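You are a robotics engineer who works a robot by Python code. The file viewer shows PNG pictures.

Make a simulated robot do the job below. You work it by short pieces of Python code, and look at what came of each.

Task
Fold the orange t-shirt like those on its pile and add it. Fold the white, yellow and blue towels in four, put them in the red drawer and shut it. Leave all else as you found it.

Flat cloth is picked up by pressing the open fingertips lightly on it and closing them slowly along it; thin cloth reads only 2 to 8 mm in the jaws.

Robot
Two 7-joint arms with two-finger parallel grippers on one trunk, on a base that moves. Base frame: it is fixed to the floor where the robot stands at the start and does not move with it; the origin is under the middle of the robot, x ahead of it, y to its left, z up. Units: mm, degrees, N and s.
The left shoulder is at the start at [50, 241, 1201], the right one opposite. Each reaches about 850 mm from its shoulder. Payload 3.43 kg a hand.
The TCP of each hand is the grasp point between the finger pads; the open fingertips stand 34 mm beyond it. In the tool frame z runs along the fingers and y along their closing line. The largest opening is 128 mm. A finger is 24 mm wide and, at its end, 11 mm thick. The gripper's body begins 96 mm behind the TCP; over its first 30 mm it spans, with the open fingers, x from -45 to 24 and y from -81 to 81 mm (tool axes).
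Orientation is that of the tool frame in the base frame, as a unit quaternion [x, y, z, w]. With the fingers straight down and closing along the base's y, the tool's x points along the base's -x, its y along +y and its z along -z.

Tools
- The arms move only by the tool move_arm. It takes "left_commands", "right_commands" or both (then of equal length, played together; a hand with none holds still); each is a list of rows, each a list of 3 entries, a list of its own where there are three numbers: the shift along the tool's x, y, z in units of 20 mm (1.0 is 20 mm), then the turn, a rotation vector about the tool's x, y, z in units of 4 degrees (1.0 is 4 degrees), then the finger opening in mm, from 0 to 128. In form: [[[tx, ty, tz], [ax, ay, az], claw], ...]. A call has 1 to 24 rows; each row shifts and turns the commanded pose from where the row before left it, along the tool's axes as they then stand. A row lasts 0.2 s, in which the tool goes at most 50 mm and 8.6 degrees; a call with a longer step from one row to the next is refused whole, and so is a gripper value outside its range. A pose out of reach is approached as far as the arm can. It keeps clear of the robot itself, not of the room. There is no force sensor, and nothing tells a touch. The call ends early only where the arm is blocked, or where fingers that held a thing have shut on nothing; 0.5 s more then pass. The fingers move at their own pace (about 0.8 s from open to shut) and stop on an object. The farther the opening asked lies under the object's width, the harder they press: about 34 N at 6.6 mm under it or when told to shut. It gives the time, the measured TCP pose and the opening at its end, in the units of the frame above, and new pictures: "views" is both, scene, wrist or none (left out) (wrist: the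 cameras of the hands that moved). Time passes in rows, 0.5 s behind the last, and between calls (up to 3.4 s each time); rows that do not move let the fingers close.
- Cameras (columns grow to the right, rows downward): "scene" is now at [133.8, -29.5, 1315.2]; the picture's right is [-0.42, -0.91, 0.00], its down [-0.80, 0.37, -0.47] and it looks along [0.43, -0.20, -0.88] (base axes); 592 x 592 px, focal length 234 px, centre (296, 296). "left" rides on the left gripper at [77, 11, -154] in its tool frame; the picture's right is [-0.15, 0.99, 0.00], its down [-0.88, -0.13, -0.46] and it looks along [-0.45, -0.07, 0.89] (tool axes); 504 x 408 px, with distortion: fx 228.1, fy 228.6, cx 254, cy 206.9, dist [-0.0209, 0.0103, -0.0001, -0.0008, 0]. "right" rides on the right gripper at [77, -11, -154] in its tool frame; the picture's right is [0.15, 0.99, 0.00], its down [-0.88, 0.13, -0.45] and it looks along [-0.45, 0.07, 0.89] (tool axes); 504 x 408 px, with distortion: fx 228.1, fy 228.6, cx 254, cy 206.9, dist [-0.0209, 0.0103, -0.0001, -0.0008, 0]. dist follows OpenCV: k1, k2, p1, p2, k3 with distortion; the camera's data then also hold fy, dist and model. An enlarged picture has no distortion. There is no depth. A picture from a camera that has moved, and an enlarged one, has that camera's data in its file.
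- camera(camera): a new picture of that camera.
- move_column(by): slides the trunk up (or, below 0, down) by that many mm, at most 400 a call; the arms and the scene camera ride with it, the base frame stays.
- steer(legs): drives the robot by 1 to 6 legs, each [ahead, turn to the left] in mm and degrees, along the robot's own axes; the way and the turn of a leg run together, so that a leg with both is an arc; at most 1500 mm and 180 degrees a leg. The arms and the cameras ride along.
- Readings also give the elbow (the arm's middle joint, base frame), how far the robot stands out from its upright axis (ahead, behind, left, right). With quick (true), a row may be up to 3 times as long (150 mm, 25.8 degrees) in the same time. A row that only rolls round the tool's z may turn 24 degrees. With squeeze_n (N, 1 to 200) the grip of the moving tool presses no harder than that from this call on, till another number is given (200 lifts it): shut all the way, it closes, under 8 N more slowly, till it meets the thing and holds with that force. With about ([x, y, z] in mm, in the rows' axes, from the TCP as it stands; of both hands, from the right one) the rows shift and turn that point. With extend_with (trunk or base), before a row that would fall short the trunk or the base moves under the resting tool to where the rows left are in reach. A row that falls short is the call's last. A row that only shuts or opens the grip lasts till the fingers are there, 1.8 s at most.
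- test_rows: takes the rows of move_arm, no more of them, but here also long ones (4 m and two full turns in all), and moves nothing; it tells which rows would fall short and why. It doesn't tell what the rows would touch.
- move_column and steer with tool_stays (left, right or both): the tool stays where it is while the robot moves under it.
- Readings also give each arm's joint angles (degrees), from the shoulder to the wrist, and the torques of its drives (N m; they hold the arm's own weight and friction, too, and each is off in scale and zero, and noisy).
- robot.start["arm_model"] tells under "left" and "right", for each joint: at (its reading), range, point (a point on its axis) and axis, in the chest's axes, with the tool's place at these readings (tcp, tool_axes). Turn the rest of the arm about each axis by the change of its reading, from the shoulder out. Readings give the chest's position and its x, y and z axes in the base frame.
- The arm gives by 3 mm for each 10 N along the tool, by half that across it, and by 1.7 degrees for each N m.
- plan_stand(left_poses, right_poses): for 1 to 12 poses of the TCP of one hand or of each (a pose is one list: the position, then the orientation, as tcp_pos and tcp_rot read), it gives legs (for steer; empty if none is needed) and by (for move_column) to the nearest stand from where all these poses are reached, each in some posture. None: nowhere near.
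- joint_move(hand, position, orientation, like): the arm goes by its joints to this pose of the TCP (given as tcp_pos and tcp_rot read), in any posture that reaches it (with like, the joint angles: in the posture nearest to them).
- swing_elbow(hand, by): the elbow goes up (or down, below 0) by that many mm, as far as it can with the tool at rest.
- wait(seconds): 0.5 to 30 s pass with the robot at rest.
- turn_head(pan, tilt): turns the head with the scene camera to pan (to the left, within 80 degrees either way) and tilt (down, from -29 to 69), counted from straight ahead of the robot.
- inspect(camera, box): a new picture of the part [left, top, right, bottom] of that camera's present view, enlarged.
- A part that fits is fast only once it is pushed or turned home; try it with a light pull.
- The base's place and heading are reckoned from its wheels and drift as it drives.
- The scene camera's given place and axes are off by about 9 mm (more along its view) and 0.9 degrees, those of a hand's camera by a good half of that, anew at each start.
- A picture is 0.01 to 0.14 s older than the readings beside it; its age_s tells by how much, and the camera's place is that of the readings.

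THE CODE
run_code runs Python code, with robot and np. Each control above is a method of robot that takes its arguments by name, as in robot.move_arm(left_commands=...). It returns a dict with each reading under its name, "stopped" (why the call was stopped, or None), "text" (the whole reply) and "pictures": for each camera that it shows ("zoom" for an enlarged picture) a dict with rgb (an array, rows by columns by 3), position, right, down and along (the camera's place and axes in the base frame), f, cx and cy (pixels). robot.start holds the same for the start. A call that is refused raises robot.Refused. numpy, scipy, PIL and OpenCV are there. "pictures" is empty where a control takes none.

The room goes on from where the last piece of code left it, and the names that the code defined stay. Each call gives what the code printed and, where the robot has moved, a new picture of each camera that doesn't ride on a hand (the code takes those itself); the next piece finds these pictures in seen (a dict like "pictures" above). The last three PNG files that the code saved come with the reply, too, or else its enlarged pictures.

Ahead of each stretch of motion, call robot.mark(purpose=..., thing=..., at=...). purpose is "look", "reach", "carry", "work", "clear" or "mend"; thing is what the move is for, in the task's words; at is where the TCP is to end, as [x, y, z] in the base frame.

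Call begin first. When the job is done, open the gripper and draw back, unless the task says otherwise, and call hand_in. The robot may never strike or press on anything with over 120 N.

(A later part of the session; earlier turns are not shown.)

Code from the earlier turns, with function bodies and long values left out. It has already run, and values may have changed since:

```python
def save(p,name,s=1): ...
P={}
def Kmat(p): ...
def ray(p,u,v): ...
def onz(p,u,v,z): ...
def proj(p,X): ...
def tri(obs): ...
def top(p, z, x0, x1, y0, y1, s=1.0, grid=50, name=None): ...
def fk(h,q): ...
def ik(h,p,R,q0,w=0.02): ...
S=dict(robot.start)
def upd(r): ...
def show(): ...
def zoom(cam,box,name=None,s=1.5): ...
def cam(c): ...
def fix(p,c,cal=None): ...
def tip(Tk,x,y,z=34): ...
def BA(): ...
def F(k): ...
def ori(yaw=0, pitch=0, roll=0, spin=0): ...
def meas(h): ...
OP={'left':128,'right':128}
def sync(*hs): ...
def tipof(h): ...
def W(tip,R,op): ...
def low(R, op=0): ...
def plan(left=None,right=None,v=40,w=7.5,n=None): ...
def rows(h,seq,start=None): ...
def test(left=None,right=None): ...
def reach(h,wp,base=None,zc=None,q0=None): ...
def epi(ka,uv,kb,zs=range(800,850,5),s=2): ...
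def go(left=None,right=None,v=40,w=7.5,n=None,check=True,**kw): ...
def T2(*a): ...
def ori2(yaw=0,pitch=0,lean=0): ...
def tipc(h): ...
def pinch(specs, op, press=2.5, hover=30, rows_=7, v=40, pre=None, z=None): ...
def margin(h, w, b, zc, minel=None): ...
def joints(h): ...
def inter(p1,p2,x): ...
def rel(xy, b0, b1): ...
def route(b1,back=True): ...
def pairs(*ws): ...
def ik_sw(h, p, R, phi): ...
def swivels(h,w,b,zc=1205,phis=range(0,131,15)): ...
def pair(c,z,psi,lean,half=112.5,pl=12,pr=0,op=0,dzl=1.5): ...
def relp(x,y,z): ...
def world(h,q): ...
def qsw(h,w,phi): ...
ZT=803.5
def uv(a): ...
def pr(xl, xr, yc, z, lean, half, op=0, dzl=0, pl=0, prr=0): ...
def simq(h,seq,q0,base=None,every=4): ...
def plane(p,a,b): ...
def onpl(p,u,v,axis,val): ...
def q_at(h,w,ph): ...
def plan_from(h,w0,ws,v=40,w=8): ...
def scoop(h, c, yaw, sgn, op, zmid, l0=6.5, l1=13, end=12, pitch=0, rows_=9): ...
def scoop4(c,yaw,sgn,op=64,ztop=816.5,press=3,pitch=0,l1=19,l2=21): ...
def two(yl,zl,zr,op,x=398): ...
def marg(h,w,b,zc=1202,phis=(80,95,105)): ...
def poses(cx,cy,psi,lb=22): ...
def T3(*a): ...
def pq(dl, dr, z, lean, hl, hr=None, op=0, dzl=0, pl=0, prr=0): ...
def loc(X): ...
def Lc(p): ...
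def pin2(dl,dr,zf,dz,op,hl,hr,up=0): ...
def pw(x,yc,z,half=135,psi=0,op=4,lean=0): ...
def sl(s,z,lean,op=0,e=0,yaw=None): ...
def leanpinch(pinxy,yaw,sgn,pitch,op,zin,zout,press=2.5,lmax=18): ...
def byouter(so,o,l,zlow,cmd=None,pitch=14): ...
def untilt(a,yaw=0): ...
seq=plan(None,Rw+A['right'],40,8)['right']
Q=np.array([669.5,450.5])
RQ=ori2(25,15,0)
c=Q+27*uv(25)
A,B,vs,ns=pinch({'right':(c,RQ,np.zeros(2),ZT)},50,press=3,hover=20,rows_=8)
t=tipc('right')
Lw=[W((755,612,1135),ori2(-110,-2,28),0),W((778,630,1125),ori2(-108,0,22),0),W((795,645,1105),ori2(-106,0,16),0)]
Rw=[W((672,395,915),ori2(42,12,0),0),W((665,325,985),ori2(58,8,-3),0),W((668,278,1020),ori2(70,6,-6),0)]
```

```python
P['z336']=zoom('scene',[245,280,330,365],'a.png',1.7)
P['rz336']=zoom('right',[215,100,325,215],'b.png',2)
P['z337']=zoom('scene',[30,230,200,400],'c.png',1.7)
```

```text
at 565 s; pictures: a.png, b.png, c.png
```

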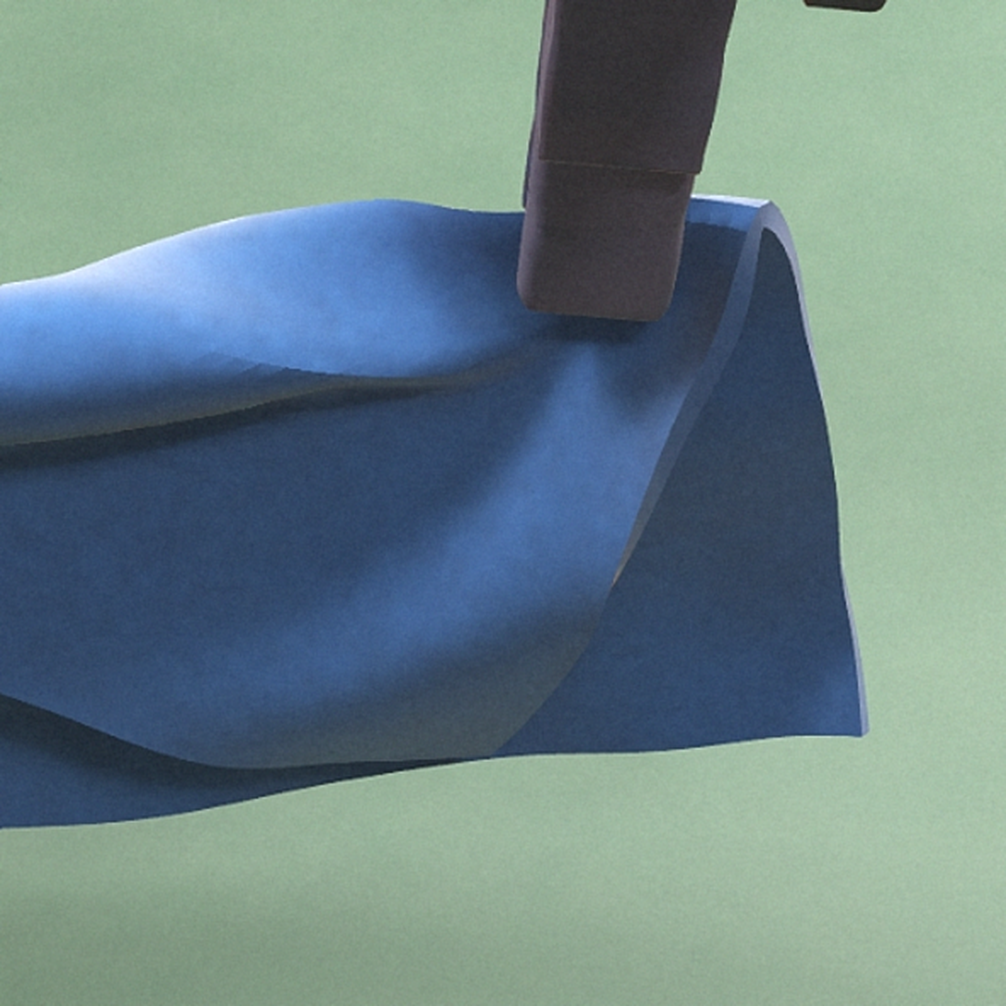

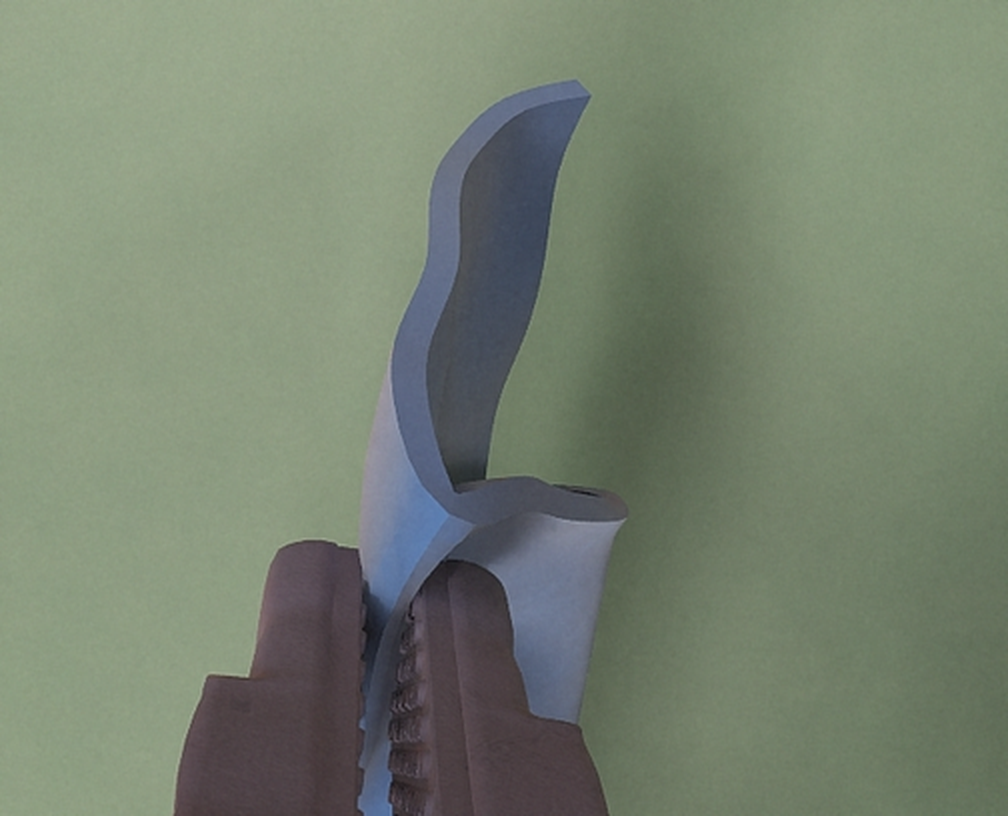

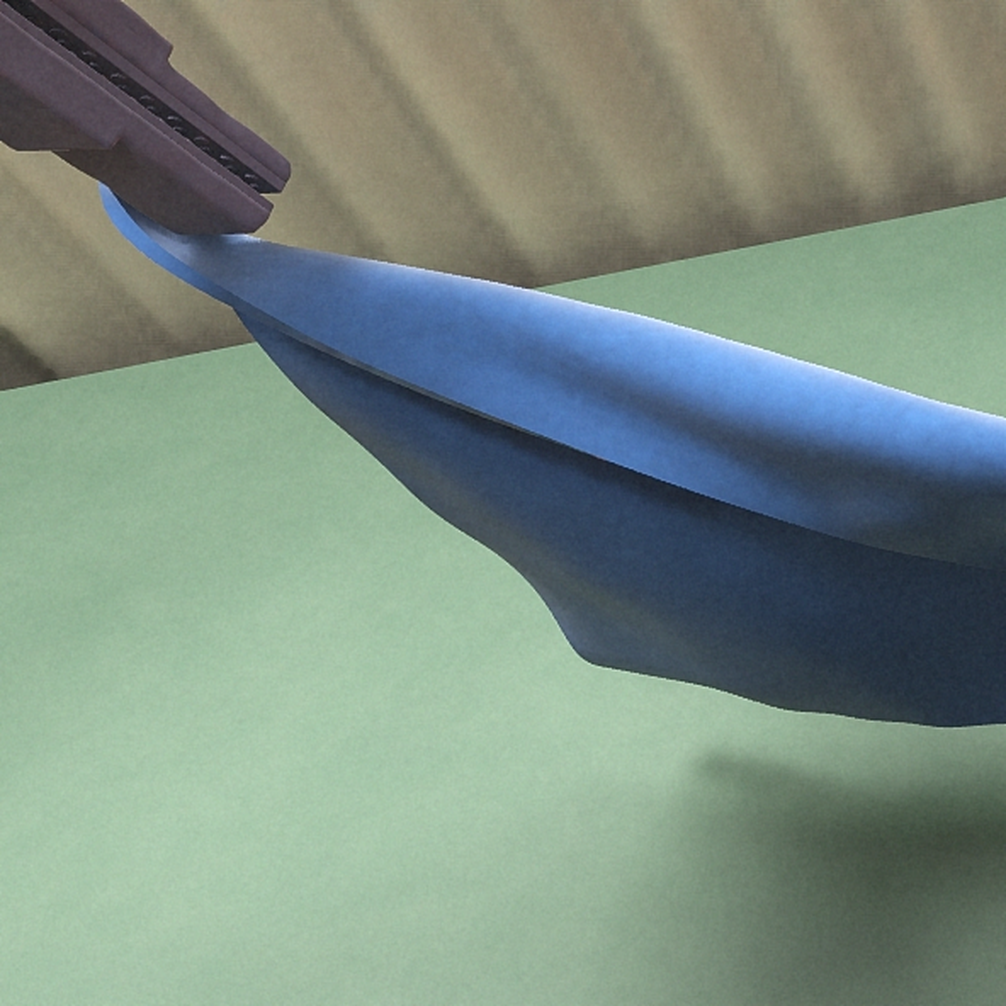

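```python
print('Pb',T3(('z337',590,660,1.7),('l335',435,280,2)))
Lw=[W((778,656,1060),ori2(-104,0,10),0),W((710,670,975),ori2(-103,0,0),0),W((640,680,885),ori2(-102,0,-8),0),W((596,684,816),ori2(-102,0,-10),0)]
Rw=[W((662,280,998),ori2(73,5,-4),0),W((648,282,965),ori2(76,5,-2),0),W((634,285,942),ori2(78,5,0),0),W((626,290,932),ori2(80,5,0),0)]
print([np.linalg.norm((a[0]+a[1].apply([0,0,34]))-(b[0]+b[1].apply([0,0,34]))).round() for a,b in zip(Lw,Rw)])
robot.mark(purpose='work',thing='blue towel, lay its left edge flat',at=[float(a) for a in Lw[-1][0]])
go(Lw,Rw,v=[17,24,26,20],w=7)
P['s338']=cam('scene');P['l338']=cam('left');P['r338']=cam('right')
P['z338']=zoom('scene',[50,230,350,530],'a.png',1.7);save(P['l338'],'b.png',2);save(P['r338'],'c.png',2)
```

```text
Pb (array([797., 656., 875.]), [0.5, 0.5])
[np.float64(398.0), np.float64(393.0), np.float64(399.0), np.float64(412.0)]
left tip [596.2 683.4 815.7] err [ 0.1 -0.6 -0.3] ang 0.3 open 2.9 elb [490.0, 910.0, 1190.0] q [81.8, 80.0, -106.5, 120.2, 83.5, -76.2, -43.1]
right tip [625.7 290.4 930.7] err [-0.4  0.5 -1.3] ang 0.2 open 5.8 elb [441.0, 28.0, 1188.0] q [86.3, 16.5, -86.6, 92.0, 88.2, -87.9, -23.0]
at 569 s; pictures: scene, a.png, b.png, c.png
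```

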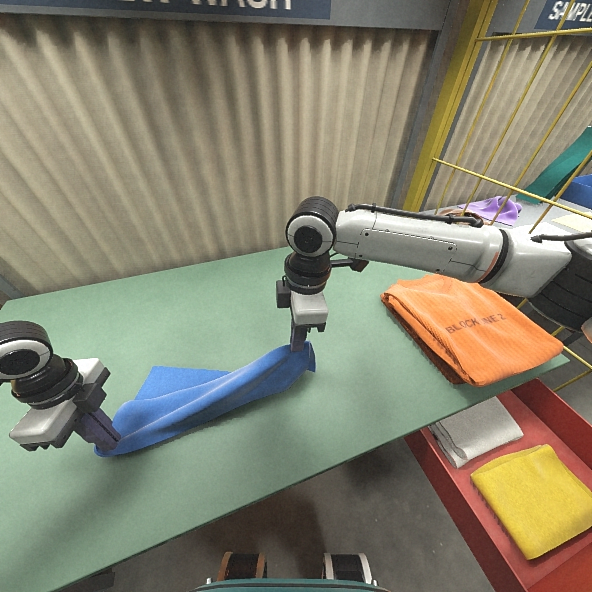

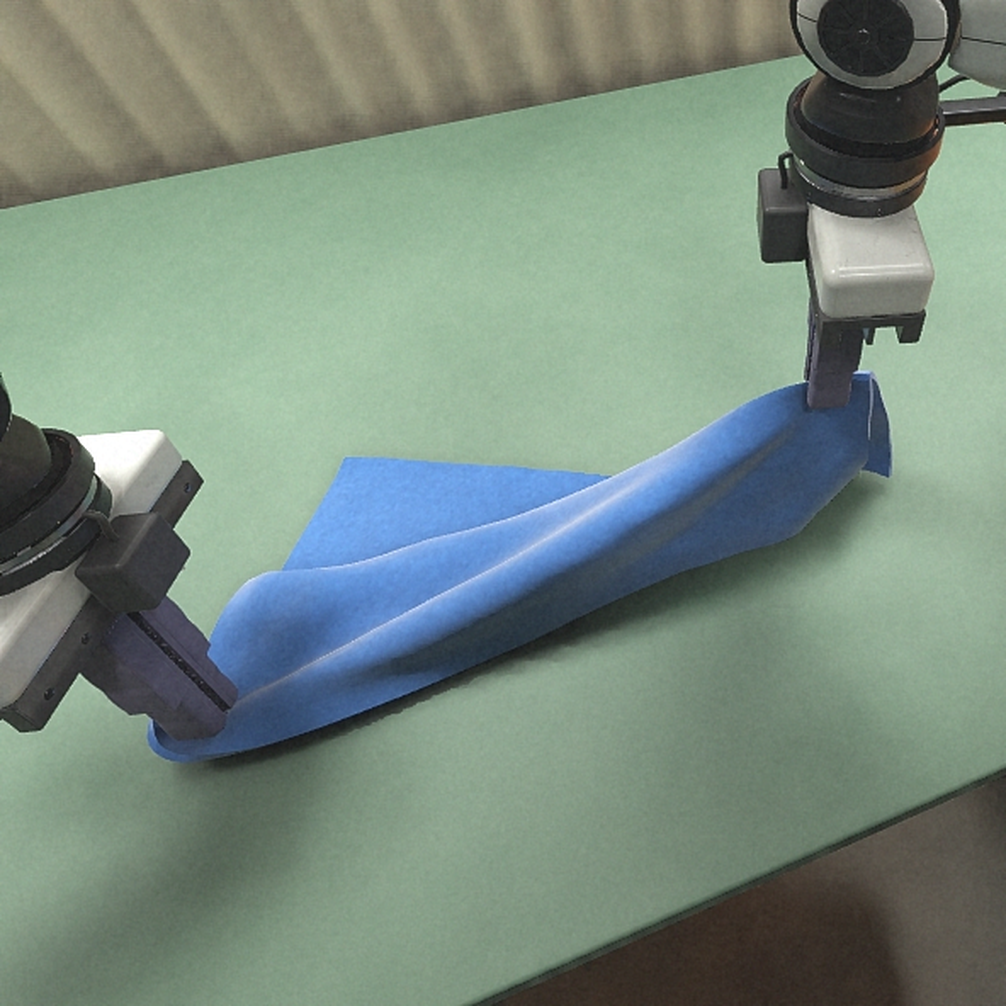

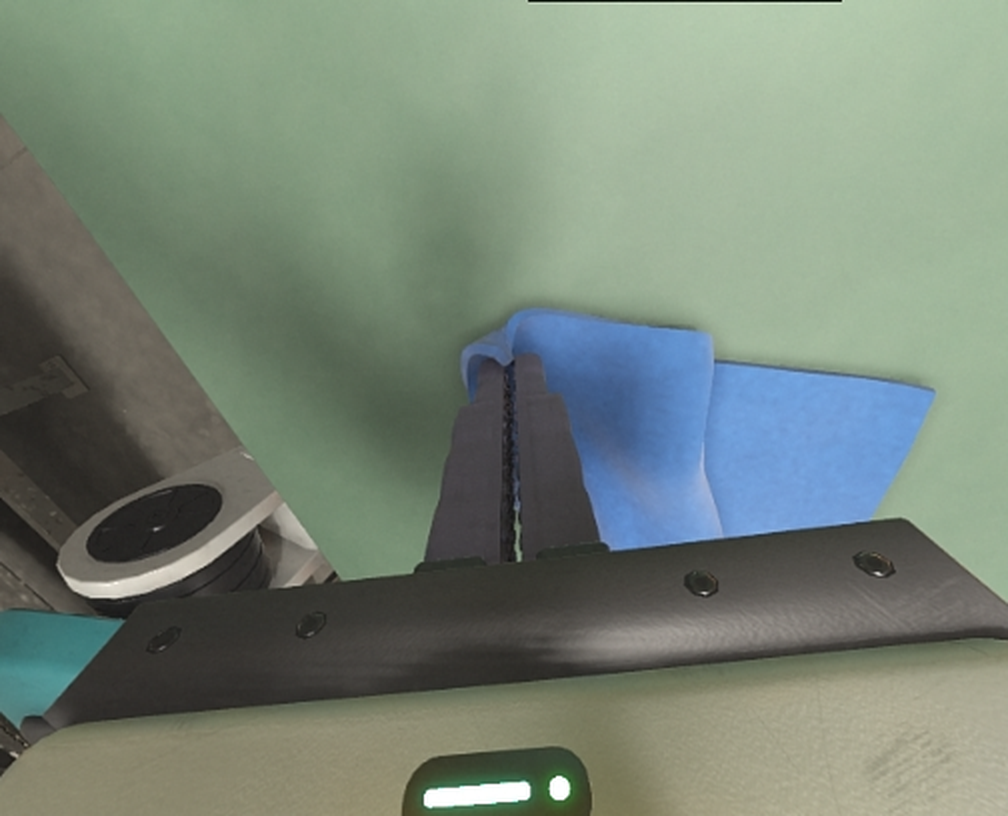

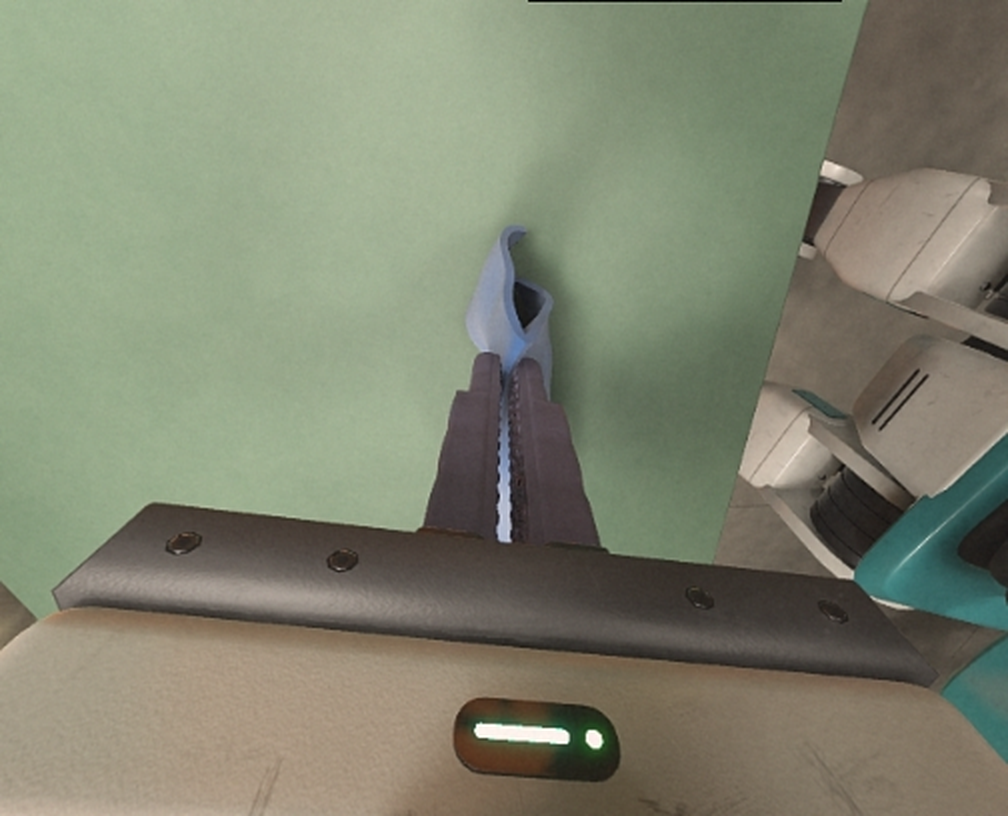

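```python
print('Pb',T3(('z338',345,457,1.7),('l338',935,390,2)),'ridge',T3(('z338',243,582,1.7),('l338',712,335,2)))
go([W((544,694,814),ori2(-102,0,-12),0)],[W((604,302,930),ori2(84,5,0),0)],v=14)
P['l339']=cam('left');P['z339']=zoom('scene',[50,260,350,560],'a.png',1.7);save(P['l339'],'b.png',2)
top(F('l339'),804,500,820,580,760,3,25,'c.png');
```

```text
Pb (array([757., 628., 808.]), [1.3, 1.3]) ridge (array([677., 679., 815.]), [0.7, 0.7])
left tip [544.5 693.6 814.3] err [ 0.4 -0.4  0.3] ang 0.3 open 2.9 elb [464.0, 925.0, 1192.0] q [79.2, 85.5, -107.2, 128.4, 80.7, -76.5, -40.1]
right tip [603.5 302.9 929.2] err [-0.5  0.8 -0.8] ang 0.1 open 5.8 elb [440.0, 27.0, 1185.0] q [85.8, 16.8, -86.5, 96.6, 88.3, -88.2, -22.7]
at 571 s; pictures: scene, a.png, b.png, c.png
```

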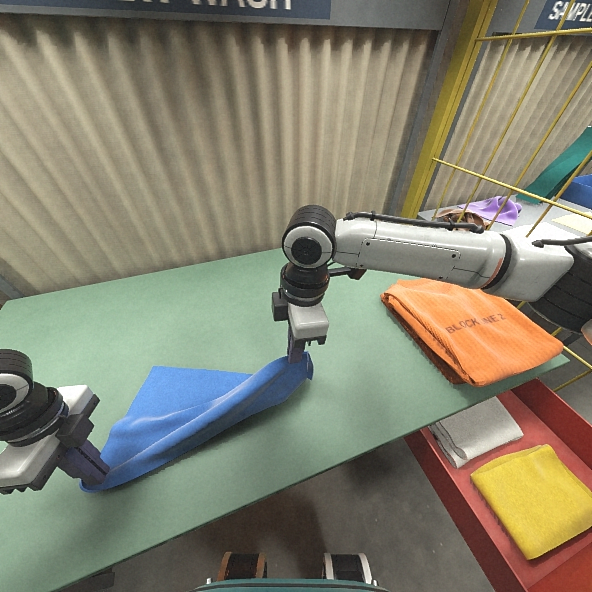

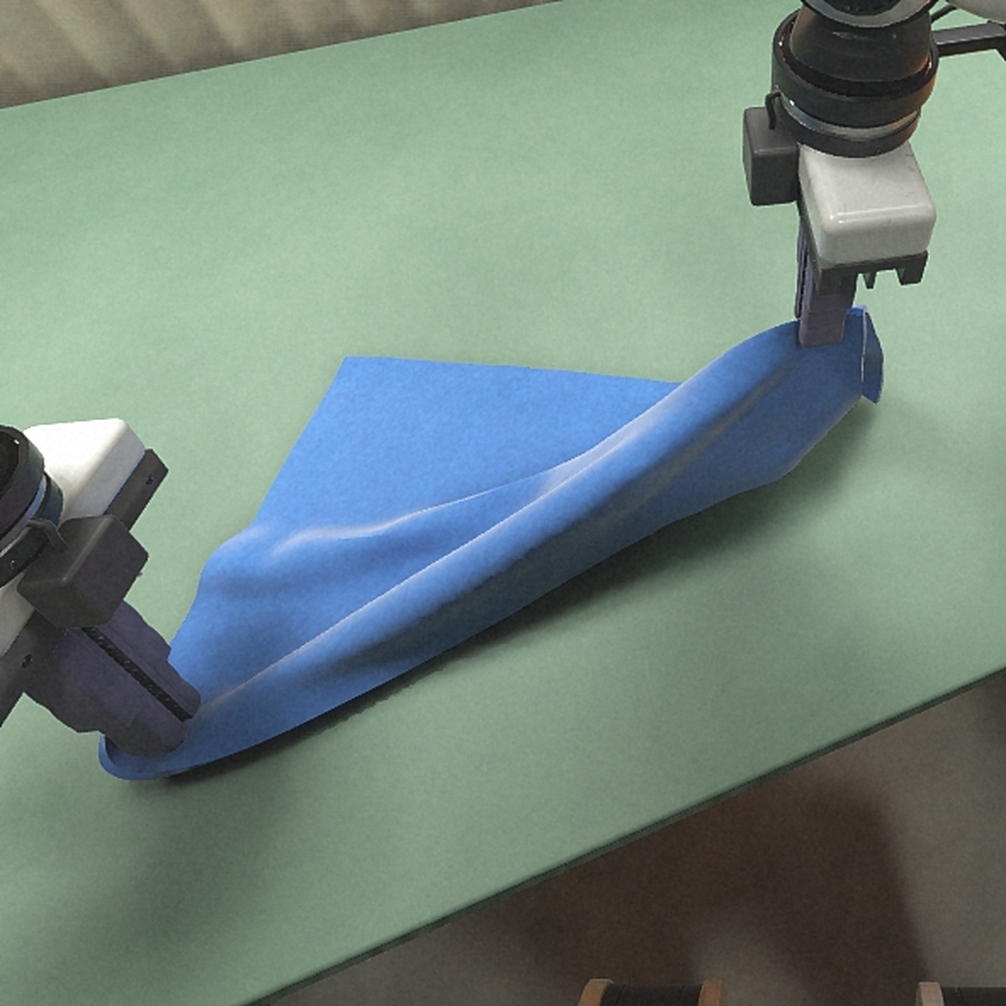

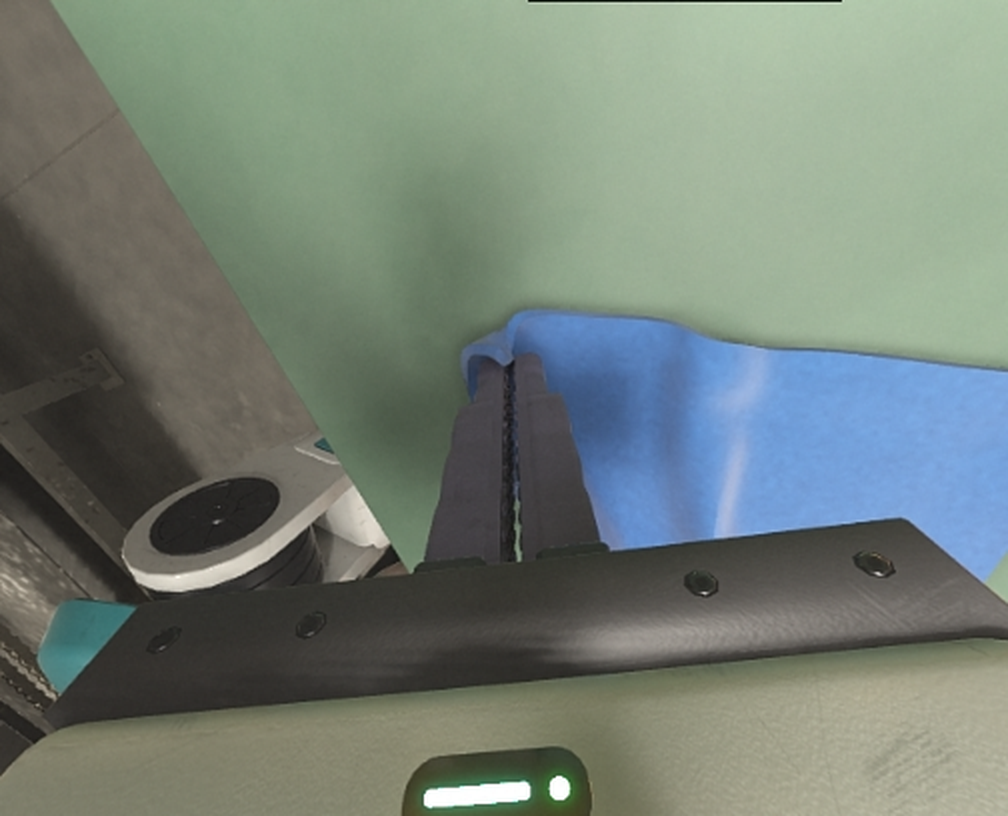

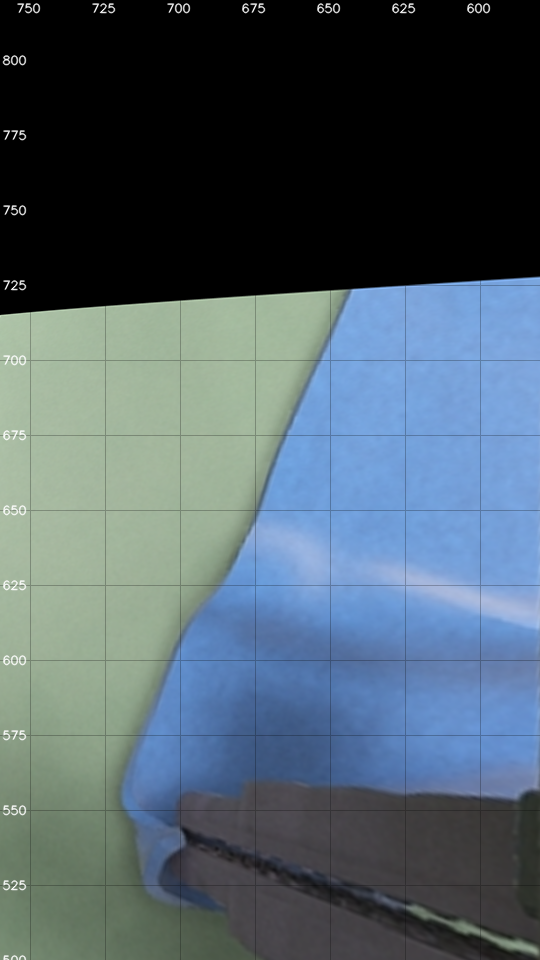

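```python
RM=ori2(-112,0,0)
robot.mark(purpose='reach',thing='blue towel, middle of the other short edge',at=[628,660,836])
go([W((534,696,816),ori2(-102,0,-10),36),W((548,696,850),ori2(-104,0,-6),46),W((625,668,852),RM,50)],v=[10,18,26],n=[4,1,1],w=7)
P['l340']=cam('left');P['z340']=zoom('scene',[50,260,350,560],'a.png',1.7);save(P['l340'],'b.png',2)
top(F('l340'),804,480,800,560,760,3,25,'c.png');
```

```text
left tip [625.7 667.4 852.4] err [ 0.9 -0.6  0.4] ang 0.3 open 50.0 elb [477.0, 918.0, 1195.0] q [81.8, 82.9, -99.1, 126.2, 79.1, -76.9, -48.9]
at 574 s; pictures: scene, a.png, b.png, c.png
```

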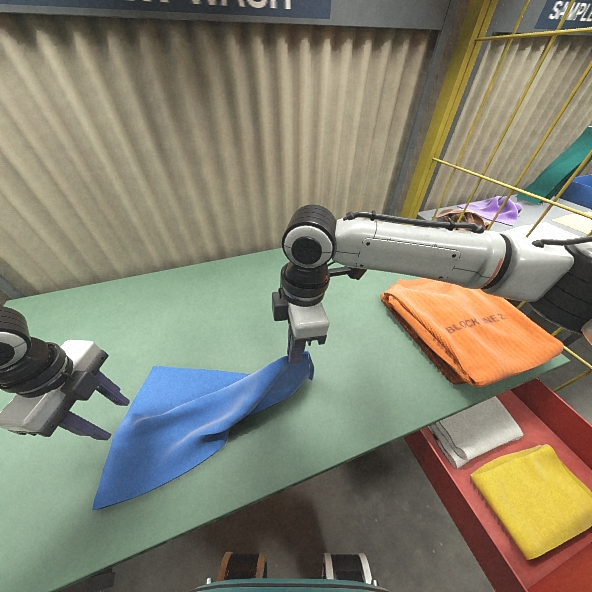

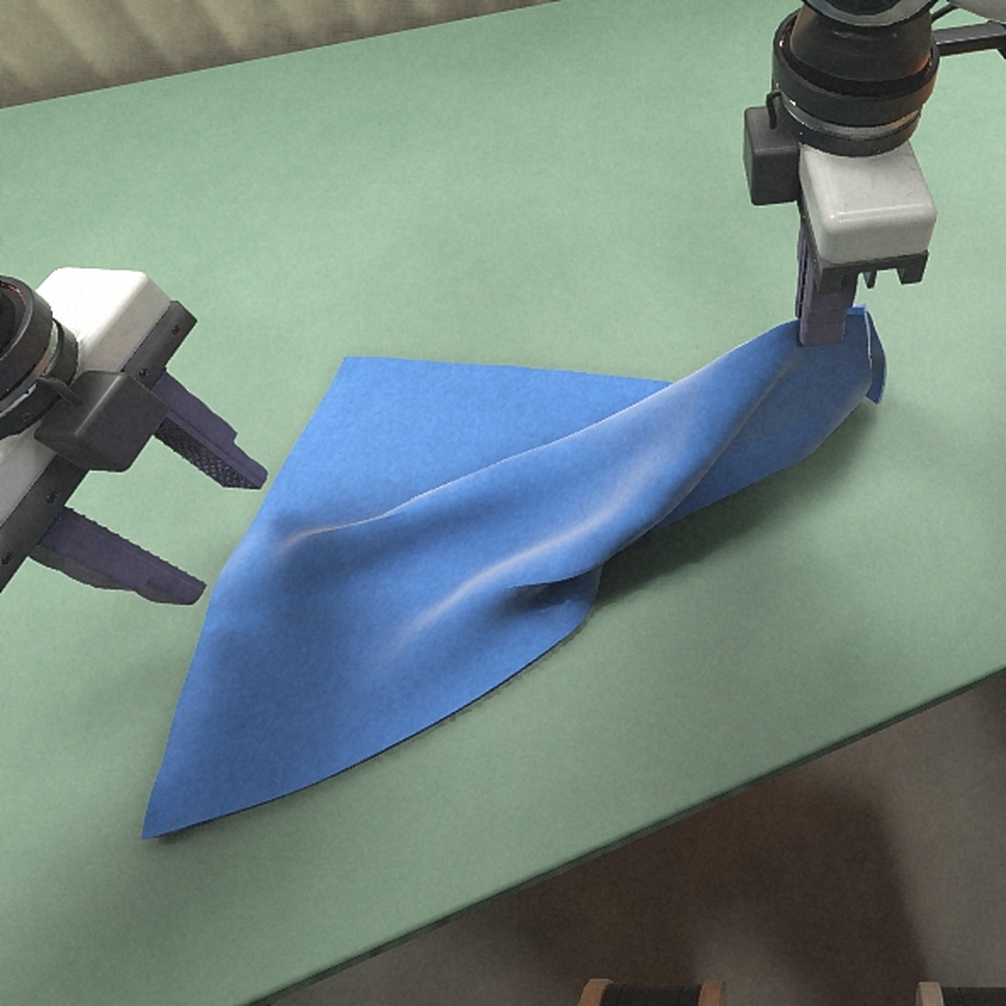

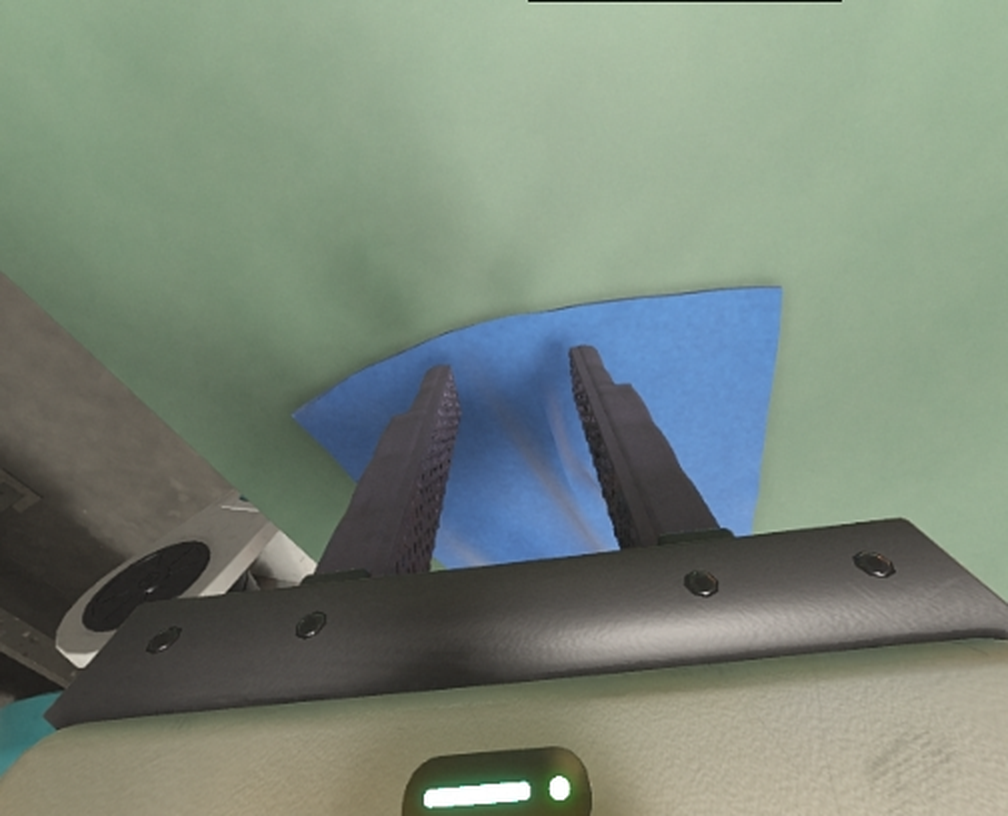

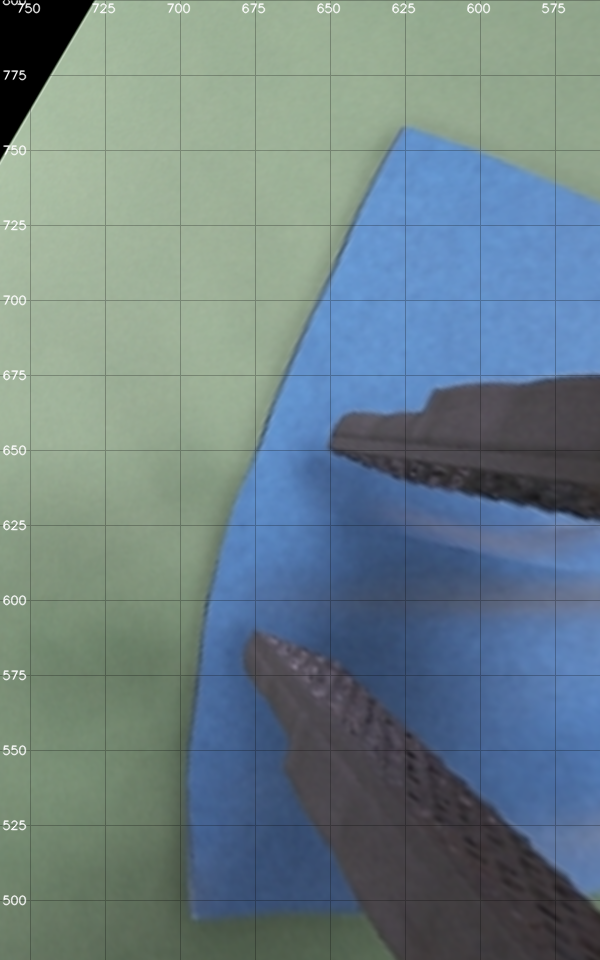

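```python
RM=ori2(-108,0,0);c=np.array([630,682.])+23*uv(-108)
A,B,vs,ns=pinch({'left':(c,RM,np.zeros(2),ZT)},50,press=3,hover=24,rows_=8)
go(**A,v=vs);go(**B,n=ns)
if S['left_opening']>1.5:
    Lw=[W((628,668,860),ori2(-105,0,0),0),W((650,680,930),ori2(-102,0,0),0),W((668,676,958),ori2(-101,0,0),0)]
    Rw=[W((602,296,935),ori2(82,4,0),0),W((596,288,950),ori2(80,2,0),0),W((591,280,958),ori2(79,0,0),0)]
    print([np.linalg.norm((a[0]+a[1].apply([0,0,34]))-(b[0]+b[1].apply([0,0,34]))).round() for a,b in zip(Lw,Rw)])
    robot.mark(purpose='work',thing='blue towel, first fold',at=[float(a) for a in Lw[-1][0]])
    go(Lw,Rw,v=[18,22,14],w=6)
P['l341']=cam('left');P['r341']=cam('right');P['z341']=zoom('scene',[50,230,350,530],'a.png',1.7);save(P['l341'],'b.png',2);save(P['r341'],'c.png',2)
```

```text
left tip [623.1 660.1 803.7] err [ 0.2 -0.1  3.2] ang 0.2 open 50.0 elb [496.0, 907.0, 1188.0] q [81.8, 78.6, -109.0, 123.2, 73.2, -68.7, -41.5]
STOPPED stopped in row 7 (left hand): the held thing left the tool; the commanded pose is now the measured one
left tip [624.5 658.9 804.8] err [ 1.4 -1.   4.3] ang 0.5 open 9.4 elb [495.0, 907.0, 1188.0] q [81.8, 78.9, -108.6, 123.6, 72.9, -68.6, -41.4]
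!! ended short:  0.0, -210.0]
trunk travel left (down, up): [-377.0, 24.0]
robot x, y, heading: [206.0, 438.3, -18.3]
stands out: [490.0, 280.0, 610.0, 370.0]
chest position: [203.7, 433.0, 1205.3]
chest axes: [[0.949, -0.3152, 0.0002], [0.3152, 0.949, 0.0002], [-0.0002, -0.0001, 1.0]]
head pan, tilt: [0.0, 45.0]
stopped in row 7 (left hand): the held thing left the tool; the commanded pose is now the measured one
Traceback (most recent call last):
  File "code221", line 3, in <module>
    go(**A,v=vs);go(**B,n=ns)
                 ~~^^^^^^^^^^
  File "code28", line 9, in go
    return _go(left,right,v,w,n,**kw)
  File "code14", line 54, in go
    print('!! ended short:',r['text'].split('time_s')[0], r['text'][-400:]); sync(*seq.keys()); raise RuntimeError('short')
                                                                                                ^^^^^^^^^^^^^^^^^^^^^^^^^^^
RuntimeError: short
at 579 s; pictures: scene
```

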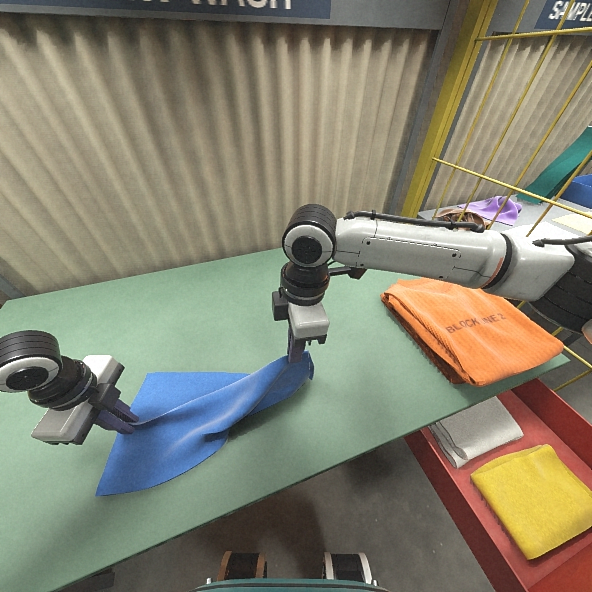

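```python
P['l342']=cam('left');save(P['l342'],'a.png',2);P['z342']=zoom('scene',[85,380,175,470],'b.png',1.7);P['lz342']=zoom('left',[205,140,305,230],'c.png',2)
print(S['left_opening'],S['right_opening'],OP)
```

```text
9.4 5.8 {'left': 0.0, 'right': 0.0}
at 580 s; pictures: a.png, b.png, c.png
```

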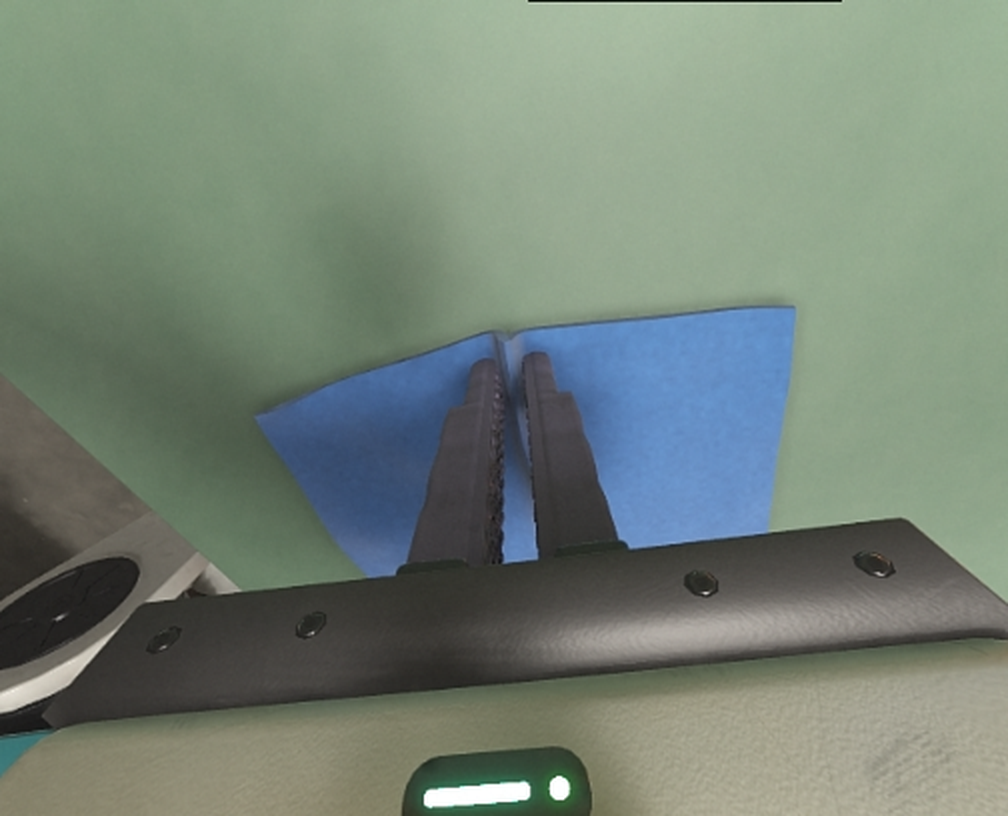

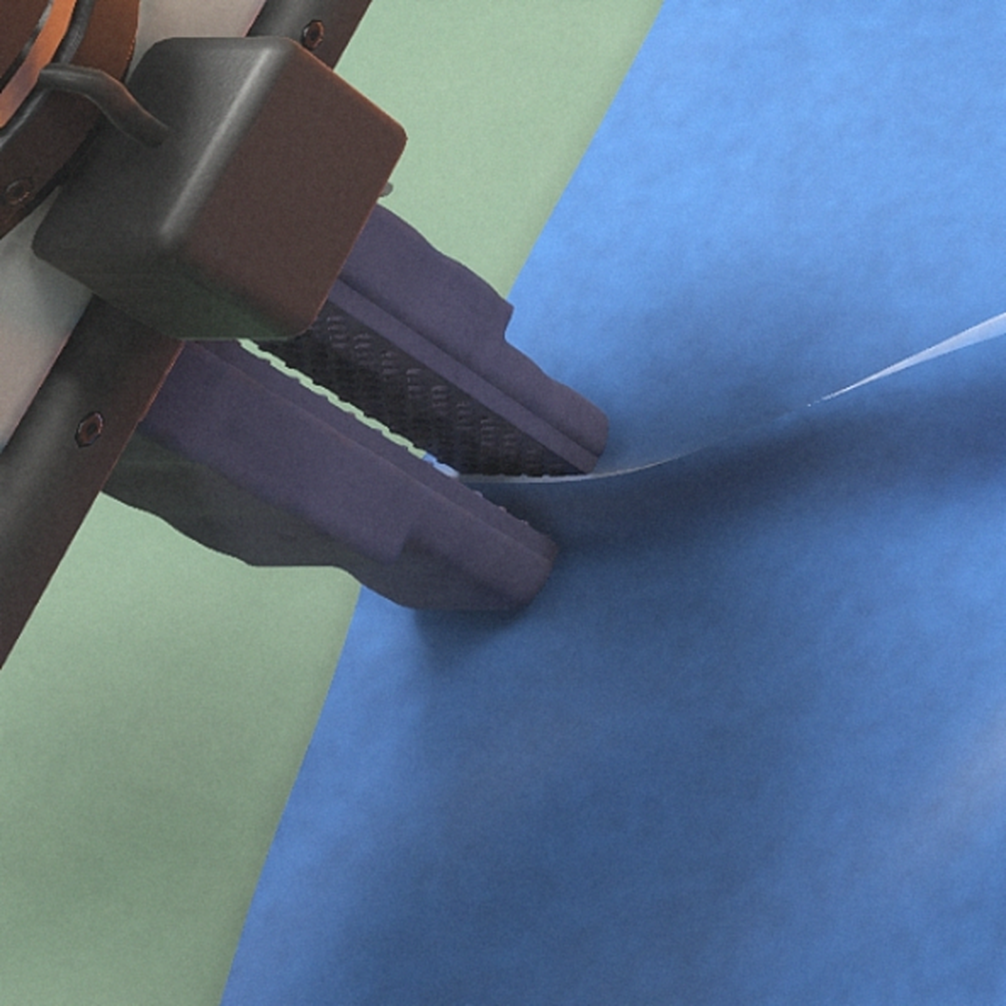

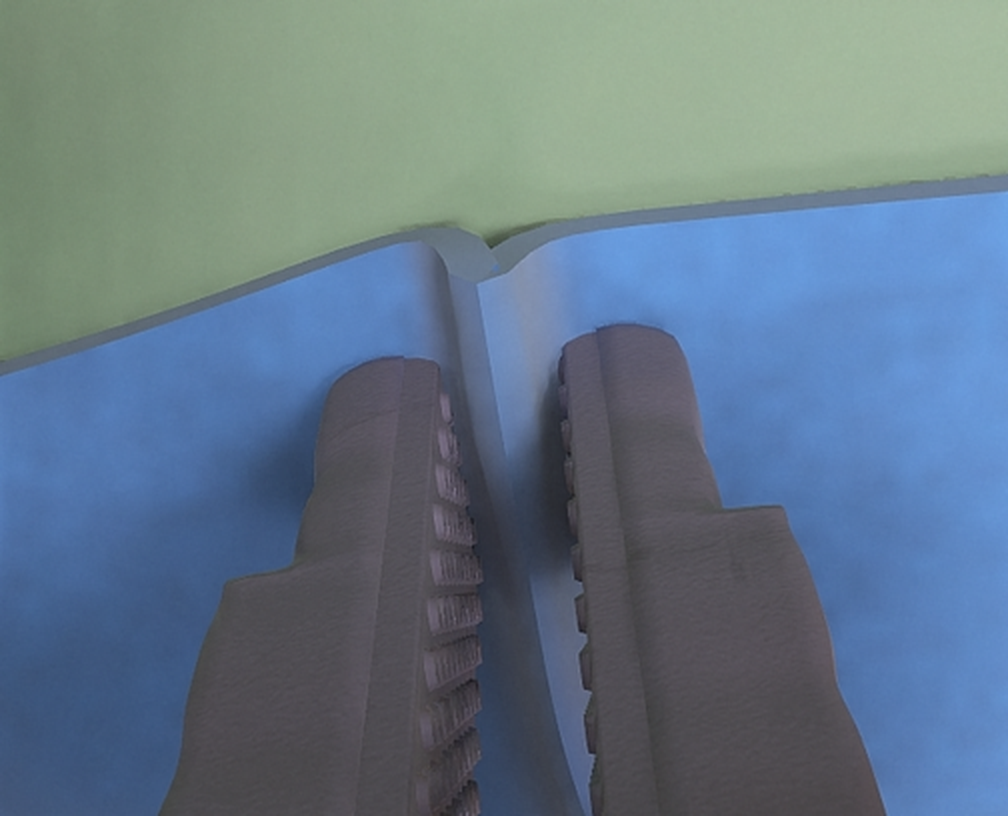

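```python
OP['left']=9.
t=tipc('left');go([W([t[0],t[1],803],RM,0),W([t[0],t[1],803],RM,0)],n=[1,2])
if S['left_opening']>1.5:
    Lw=[W((628,668,860),ori2(-105,0,0),0),W((650,680,930),ori2(-102,0,0),0),W((668,676,958),ori2(-101,0,0),0)]
    Rw=[W((602,296,935),ori2(82,4,0),0),W((596,288,950),ori2(80,2,0),0),W((591,280,958),ori2(79,0,0),0)]
    print([np.linalg.norm((a[0]+a[1].apply([0,0,34]))-(b[0]+b[1].apply([0,0,34]))).round() for a,b in zip(Lw,Rw)])
    robot.mark(purpose='work',thing='blue towel, first fold',at=[float(a) for a in Lw[-1][0]])
    go(Lw,Rw,v=[18,22,14],w=6)
P['l341']=cam('left');P['r341']=cam('right');P['z341']=zoom('scene',[50,230,350,530],'a.png',1.7);save(P['l341'],'b.png',2);save(P['r341'],'c.png',2)
```

```text
left tip [625.3 658.4 804.1] err [ 0.8 -0.4  1.1] ang 0.2 open 4.3 elb [497.0, 906.0, 1187.0] q [81.7, 78.4, -108.5, 123.0, 73.3, -68.8, -41.5]
[np.float64(380.0), np.float64(396.0), np.float64(403.0)]
left tip [667.9 675.6 956.6] err [ 0.2 -0.3 -1.4] ang 0.6 open 4.3 elb [486.0, 913.0, 1211.0] q [95.4, 81.4, -91.6, 118.9, 92.9, -92.9, -45.3]
right tip [590.7 280.8 957.3] err [-0.1  0.8 -0.7] ang 0.4 open 5.8 elb [438.0, 23.0, 1205.0] q [89.7, 17.5, -85.7, 98.8, 90.6, -94.3, -15.7]
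at 584 s; pictures: scene, a.png, b.png, c.png
```

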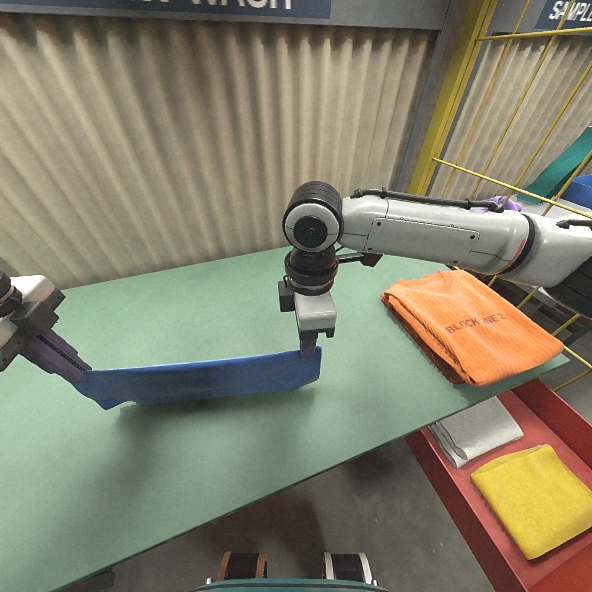

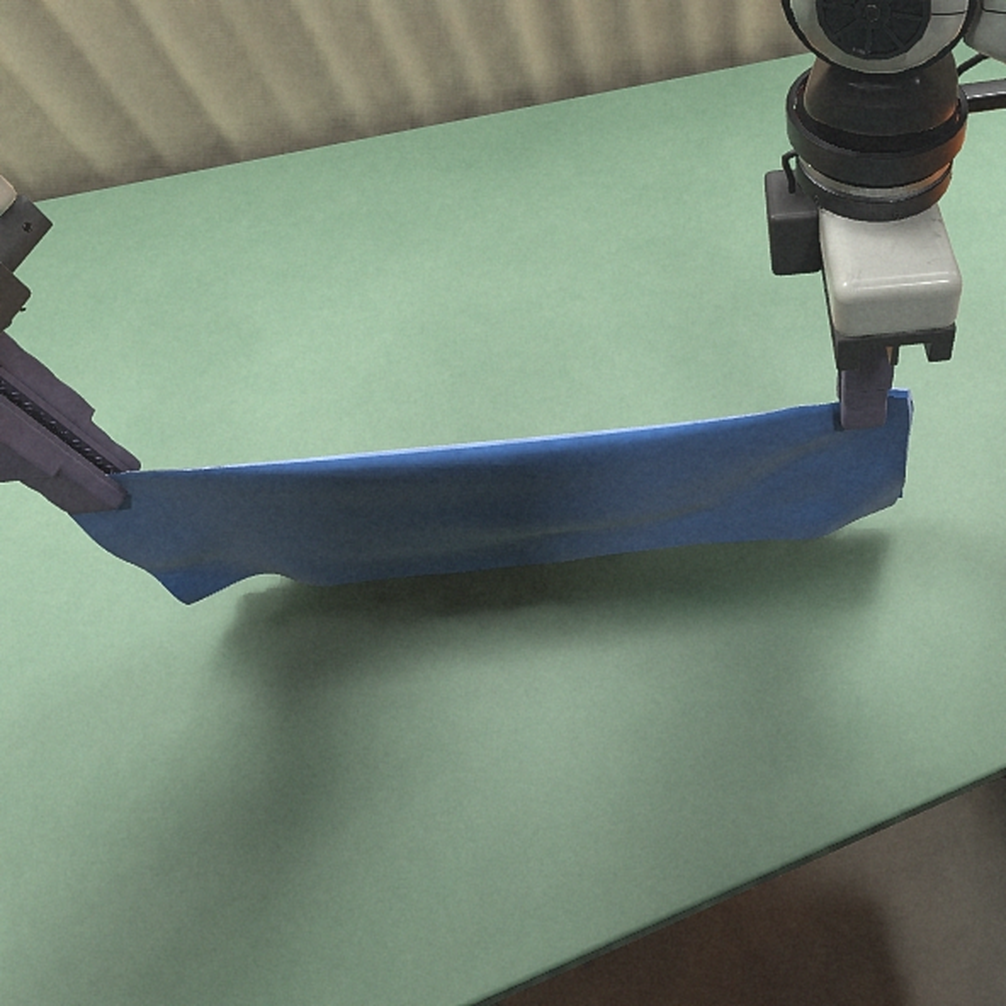

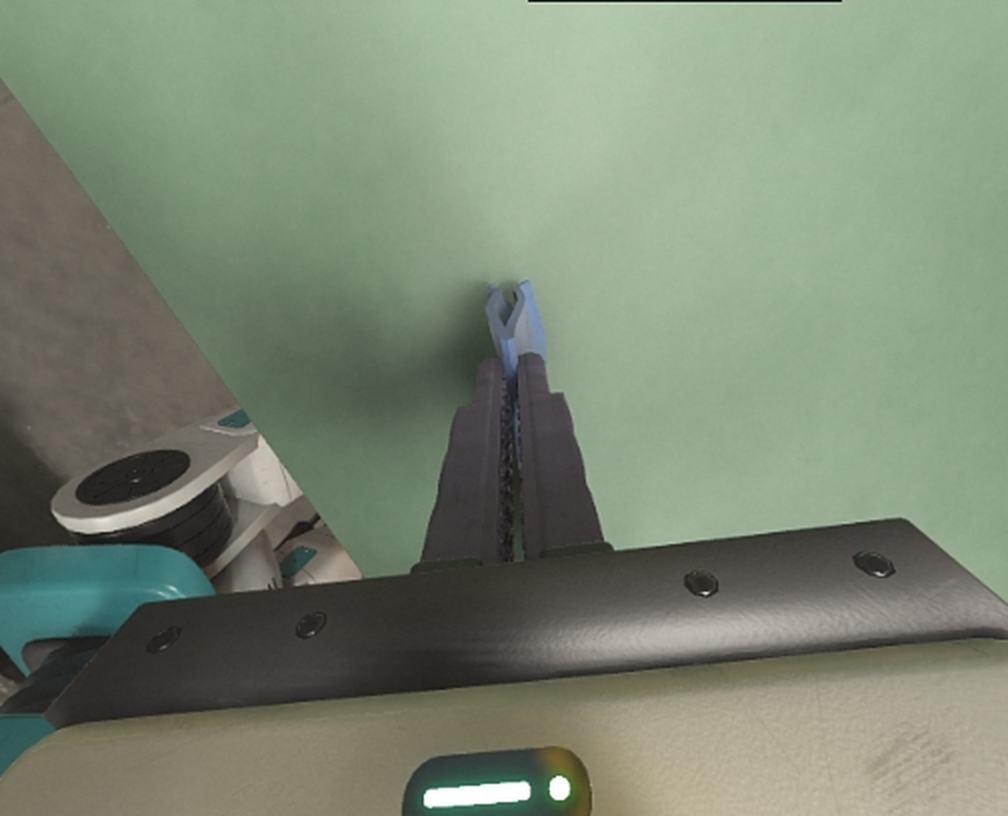

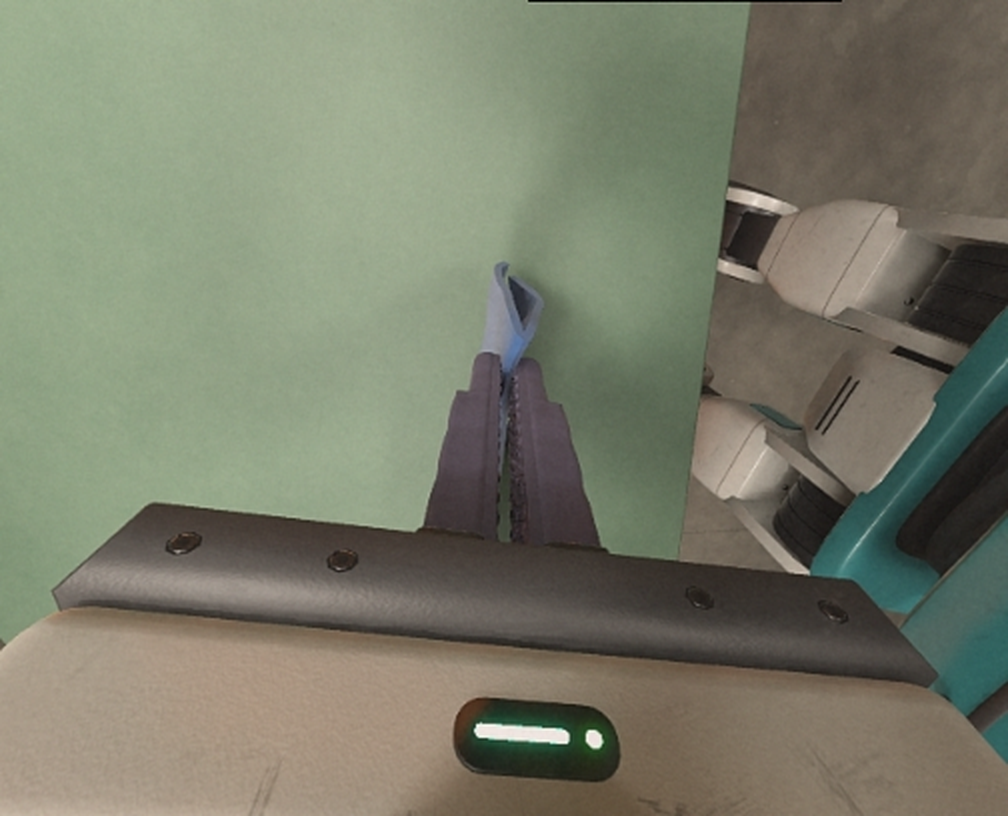

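```python
zoom('right',[230,120,290,190],'a.png',2);zoom('left',[228,130,288,195],'b.png',2);zoom('scene',[260,335,330,405],'c.png',1.7);
```

```text
at 584 s; pictures: a.png, b.png, c.png
```

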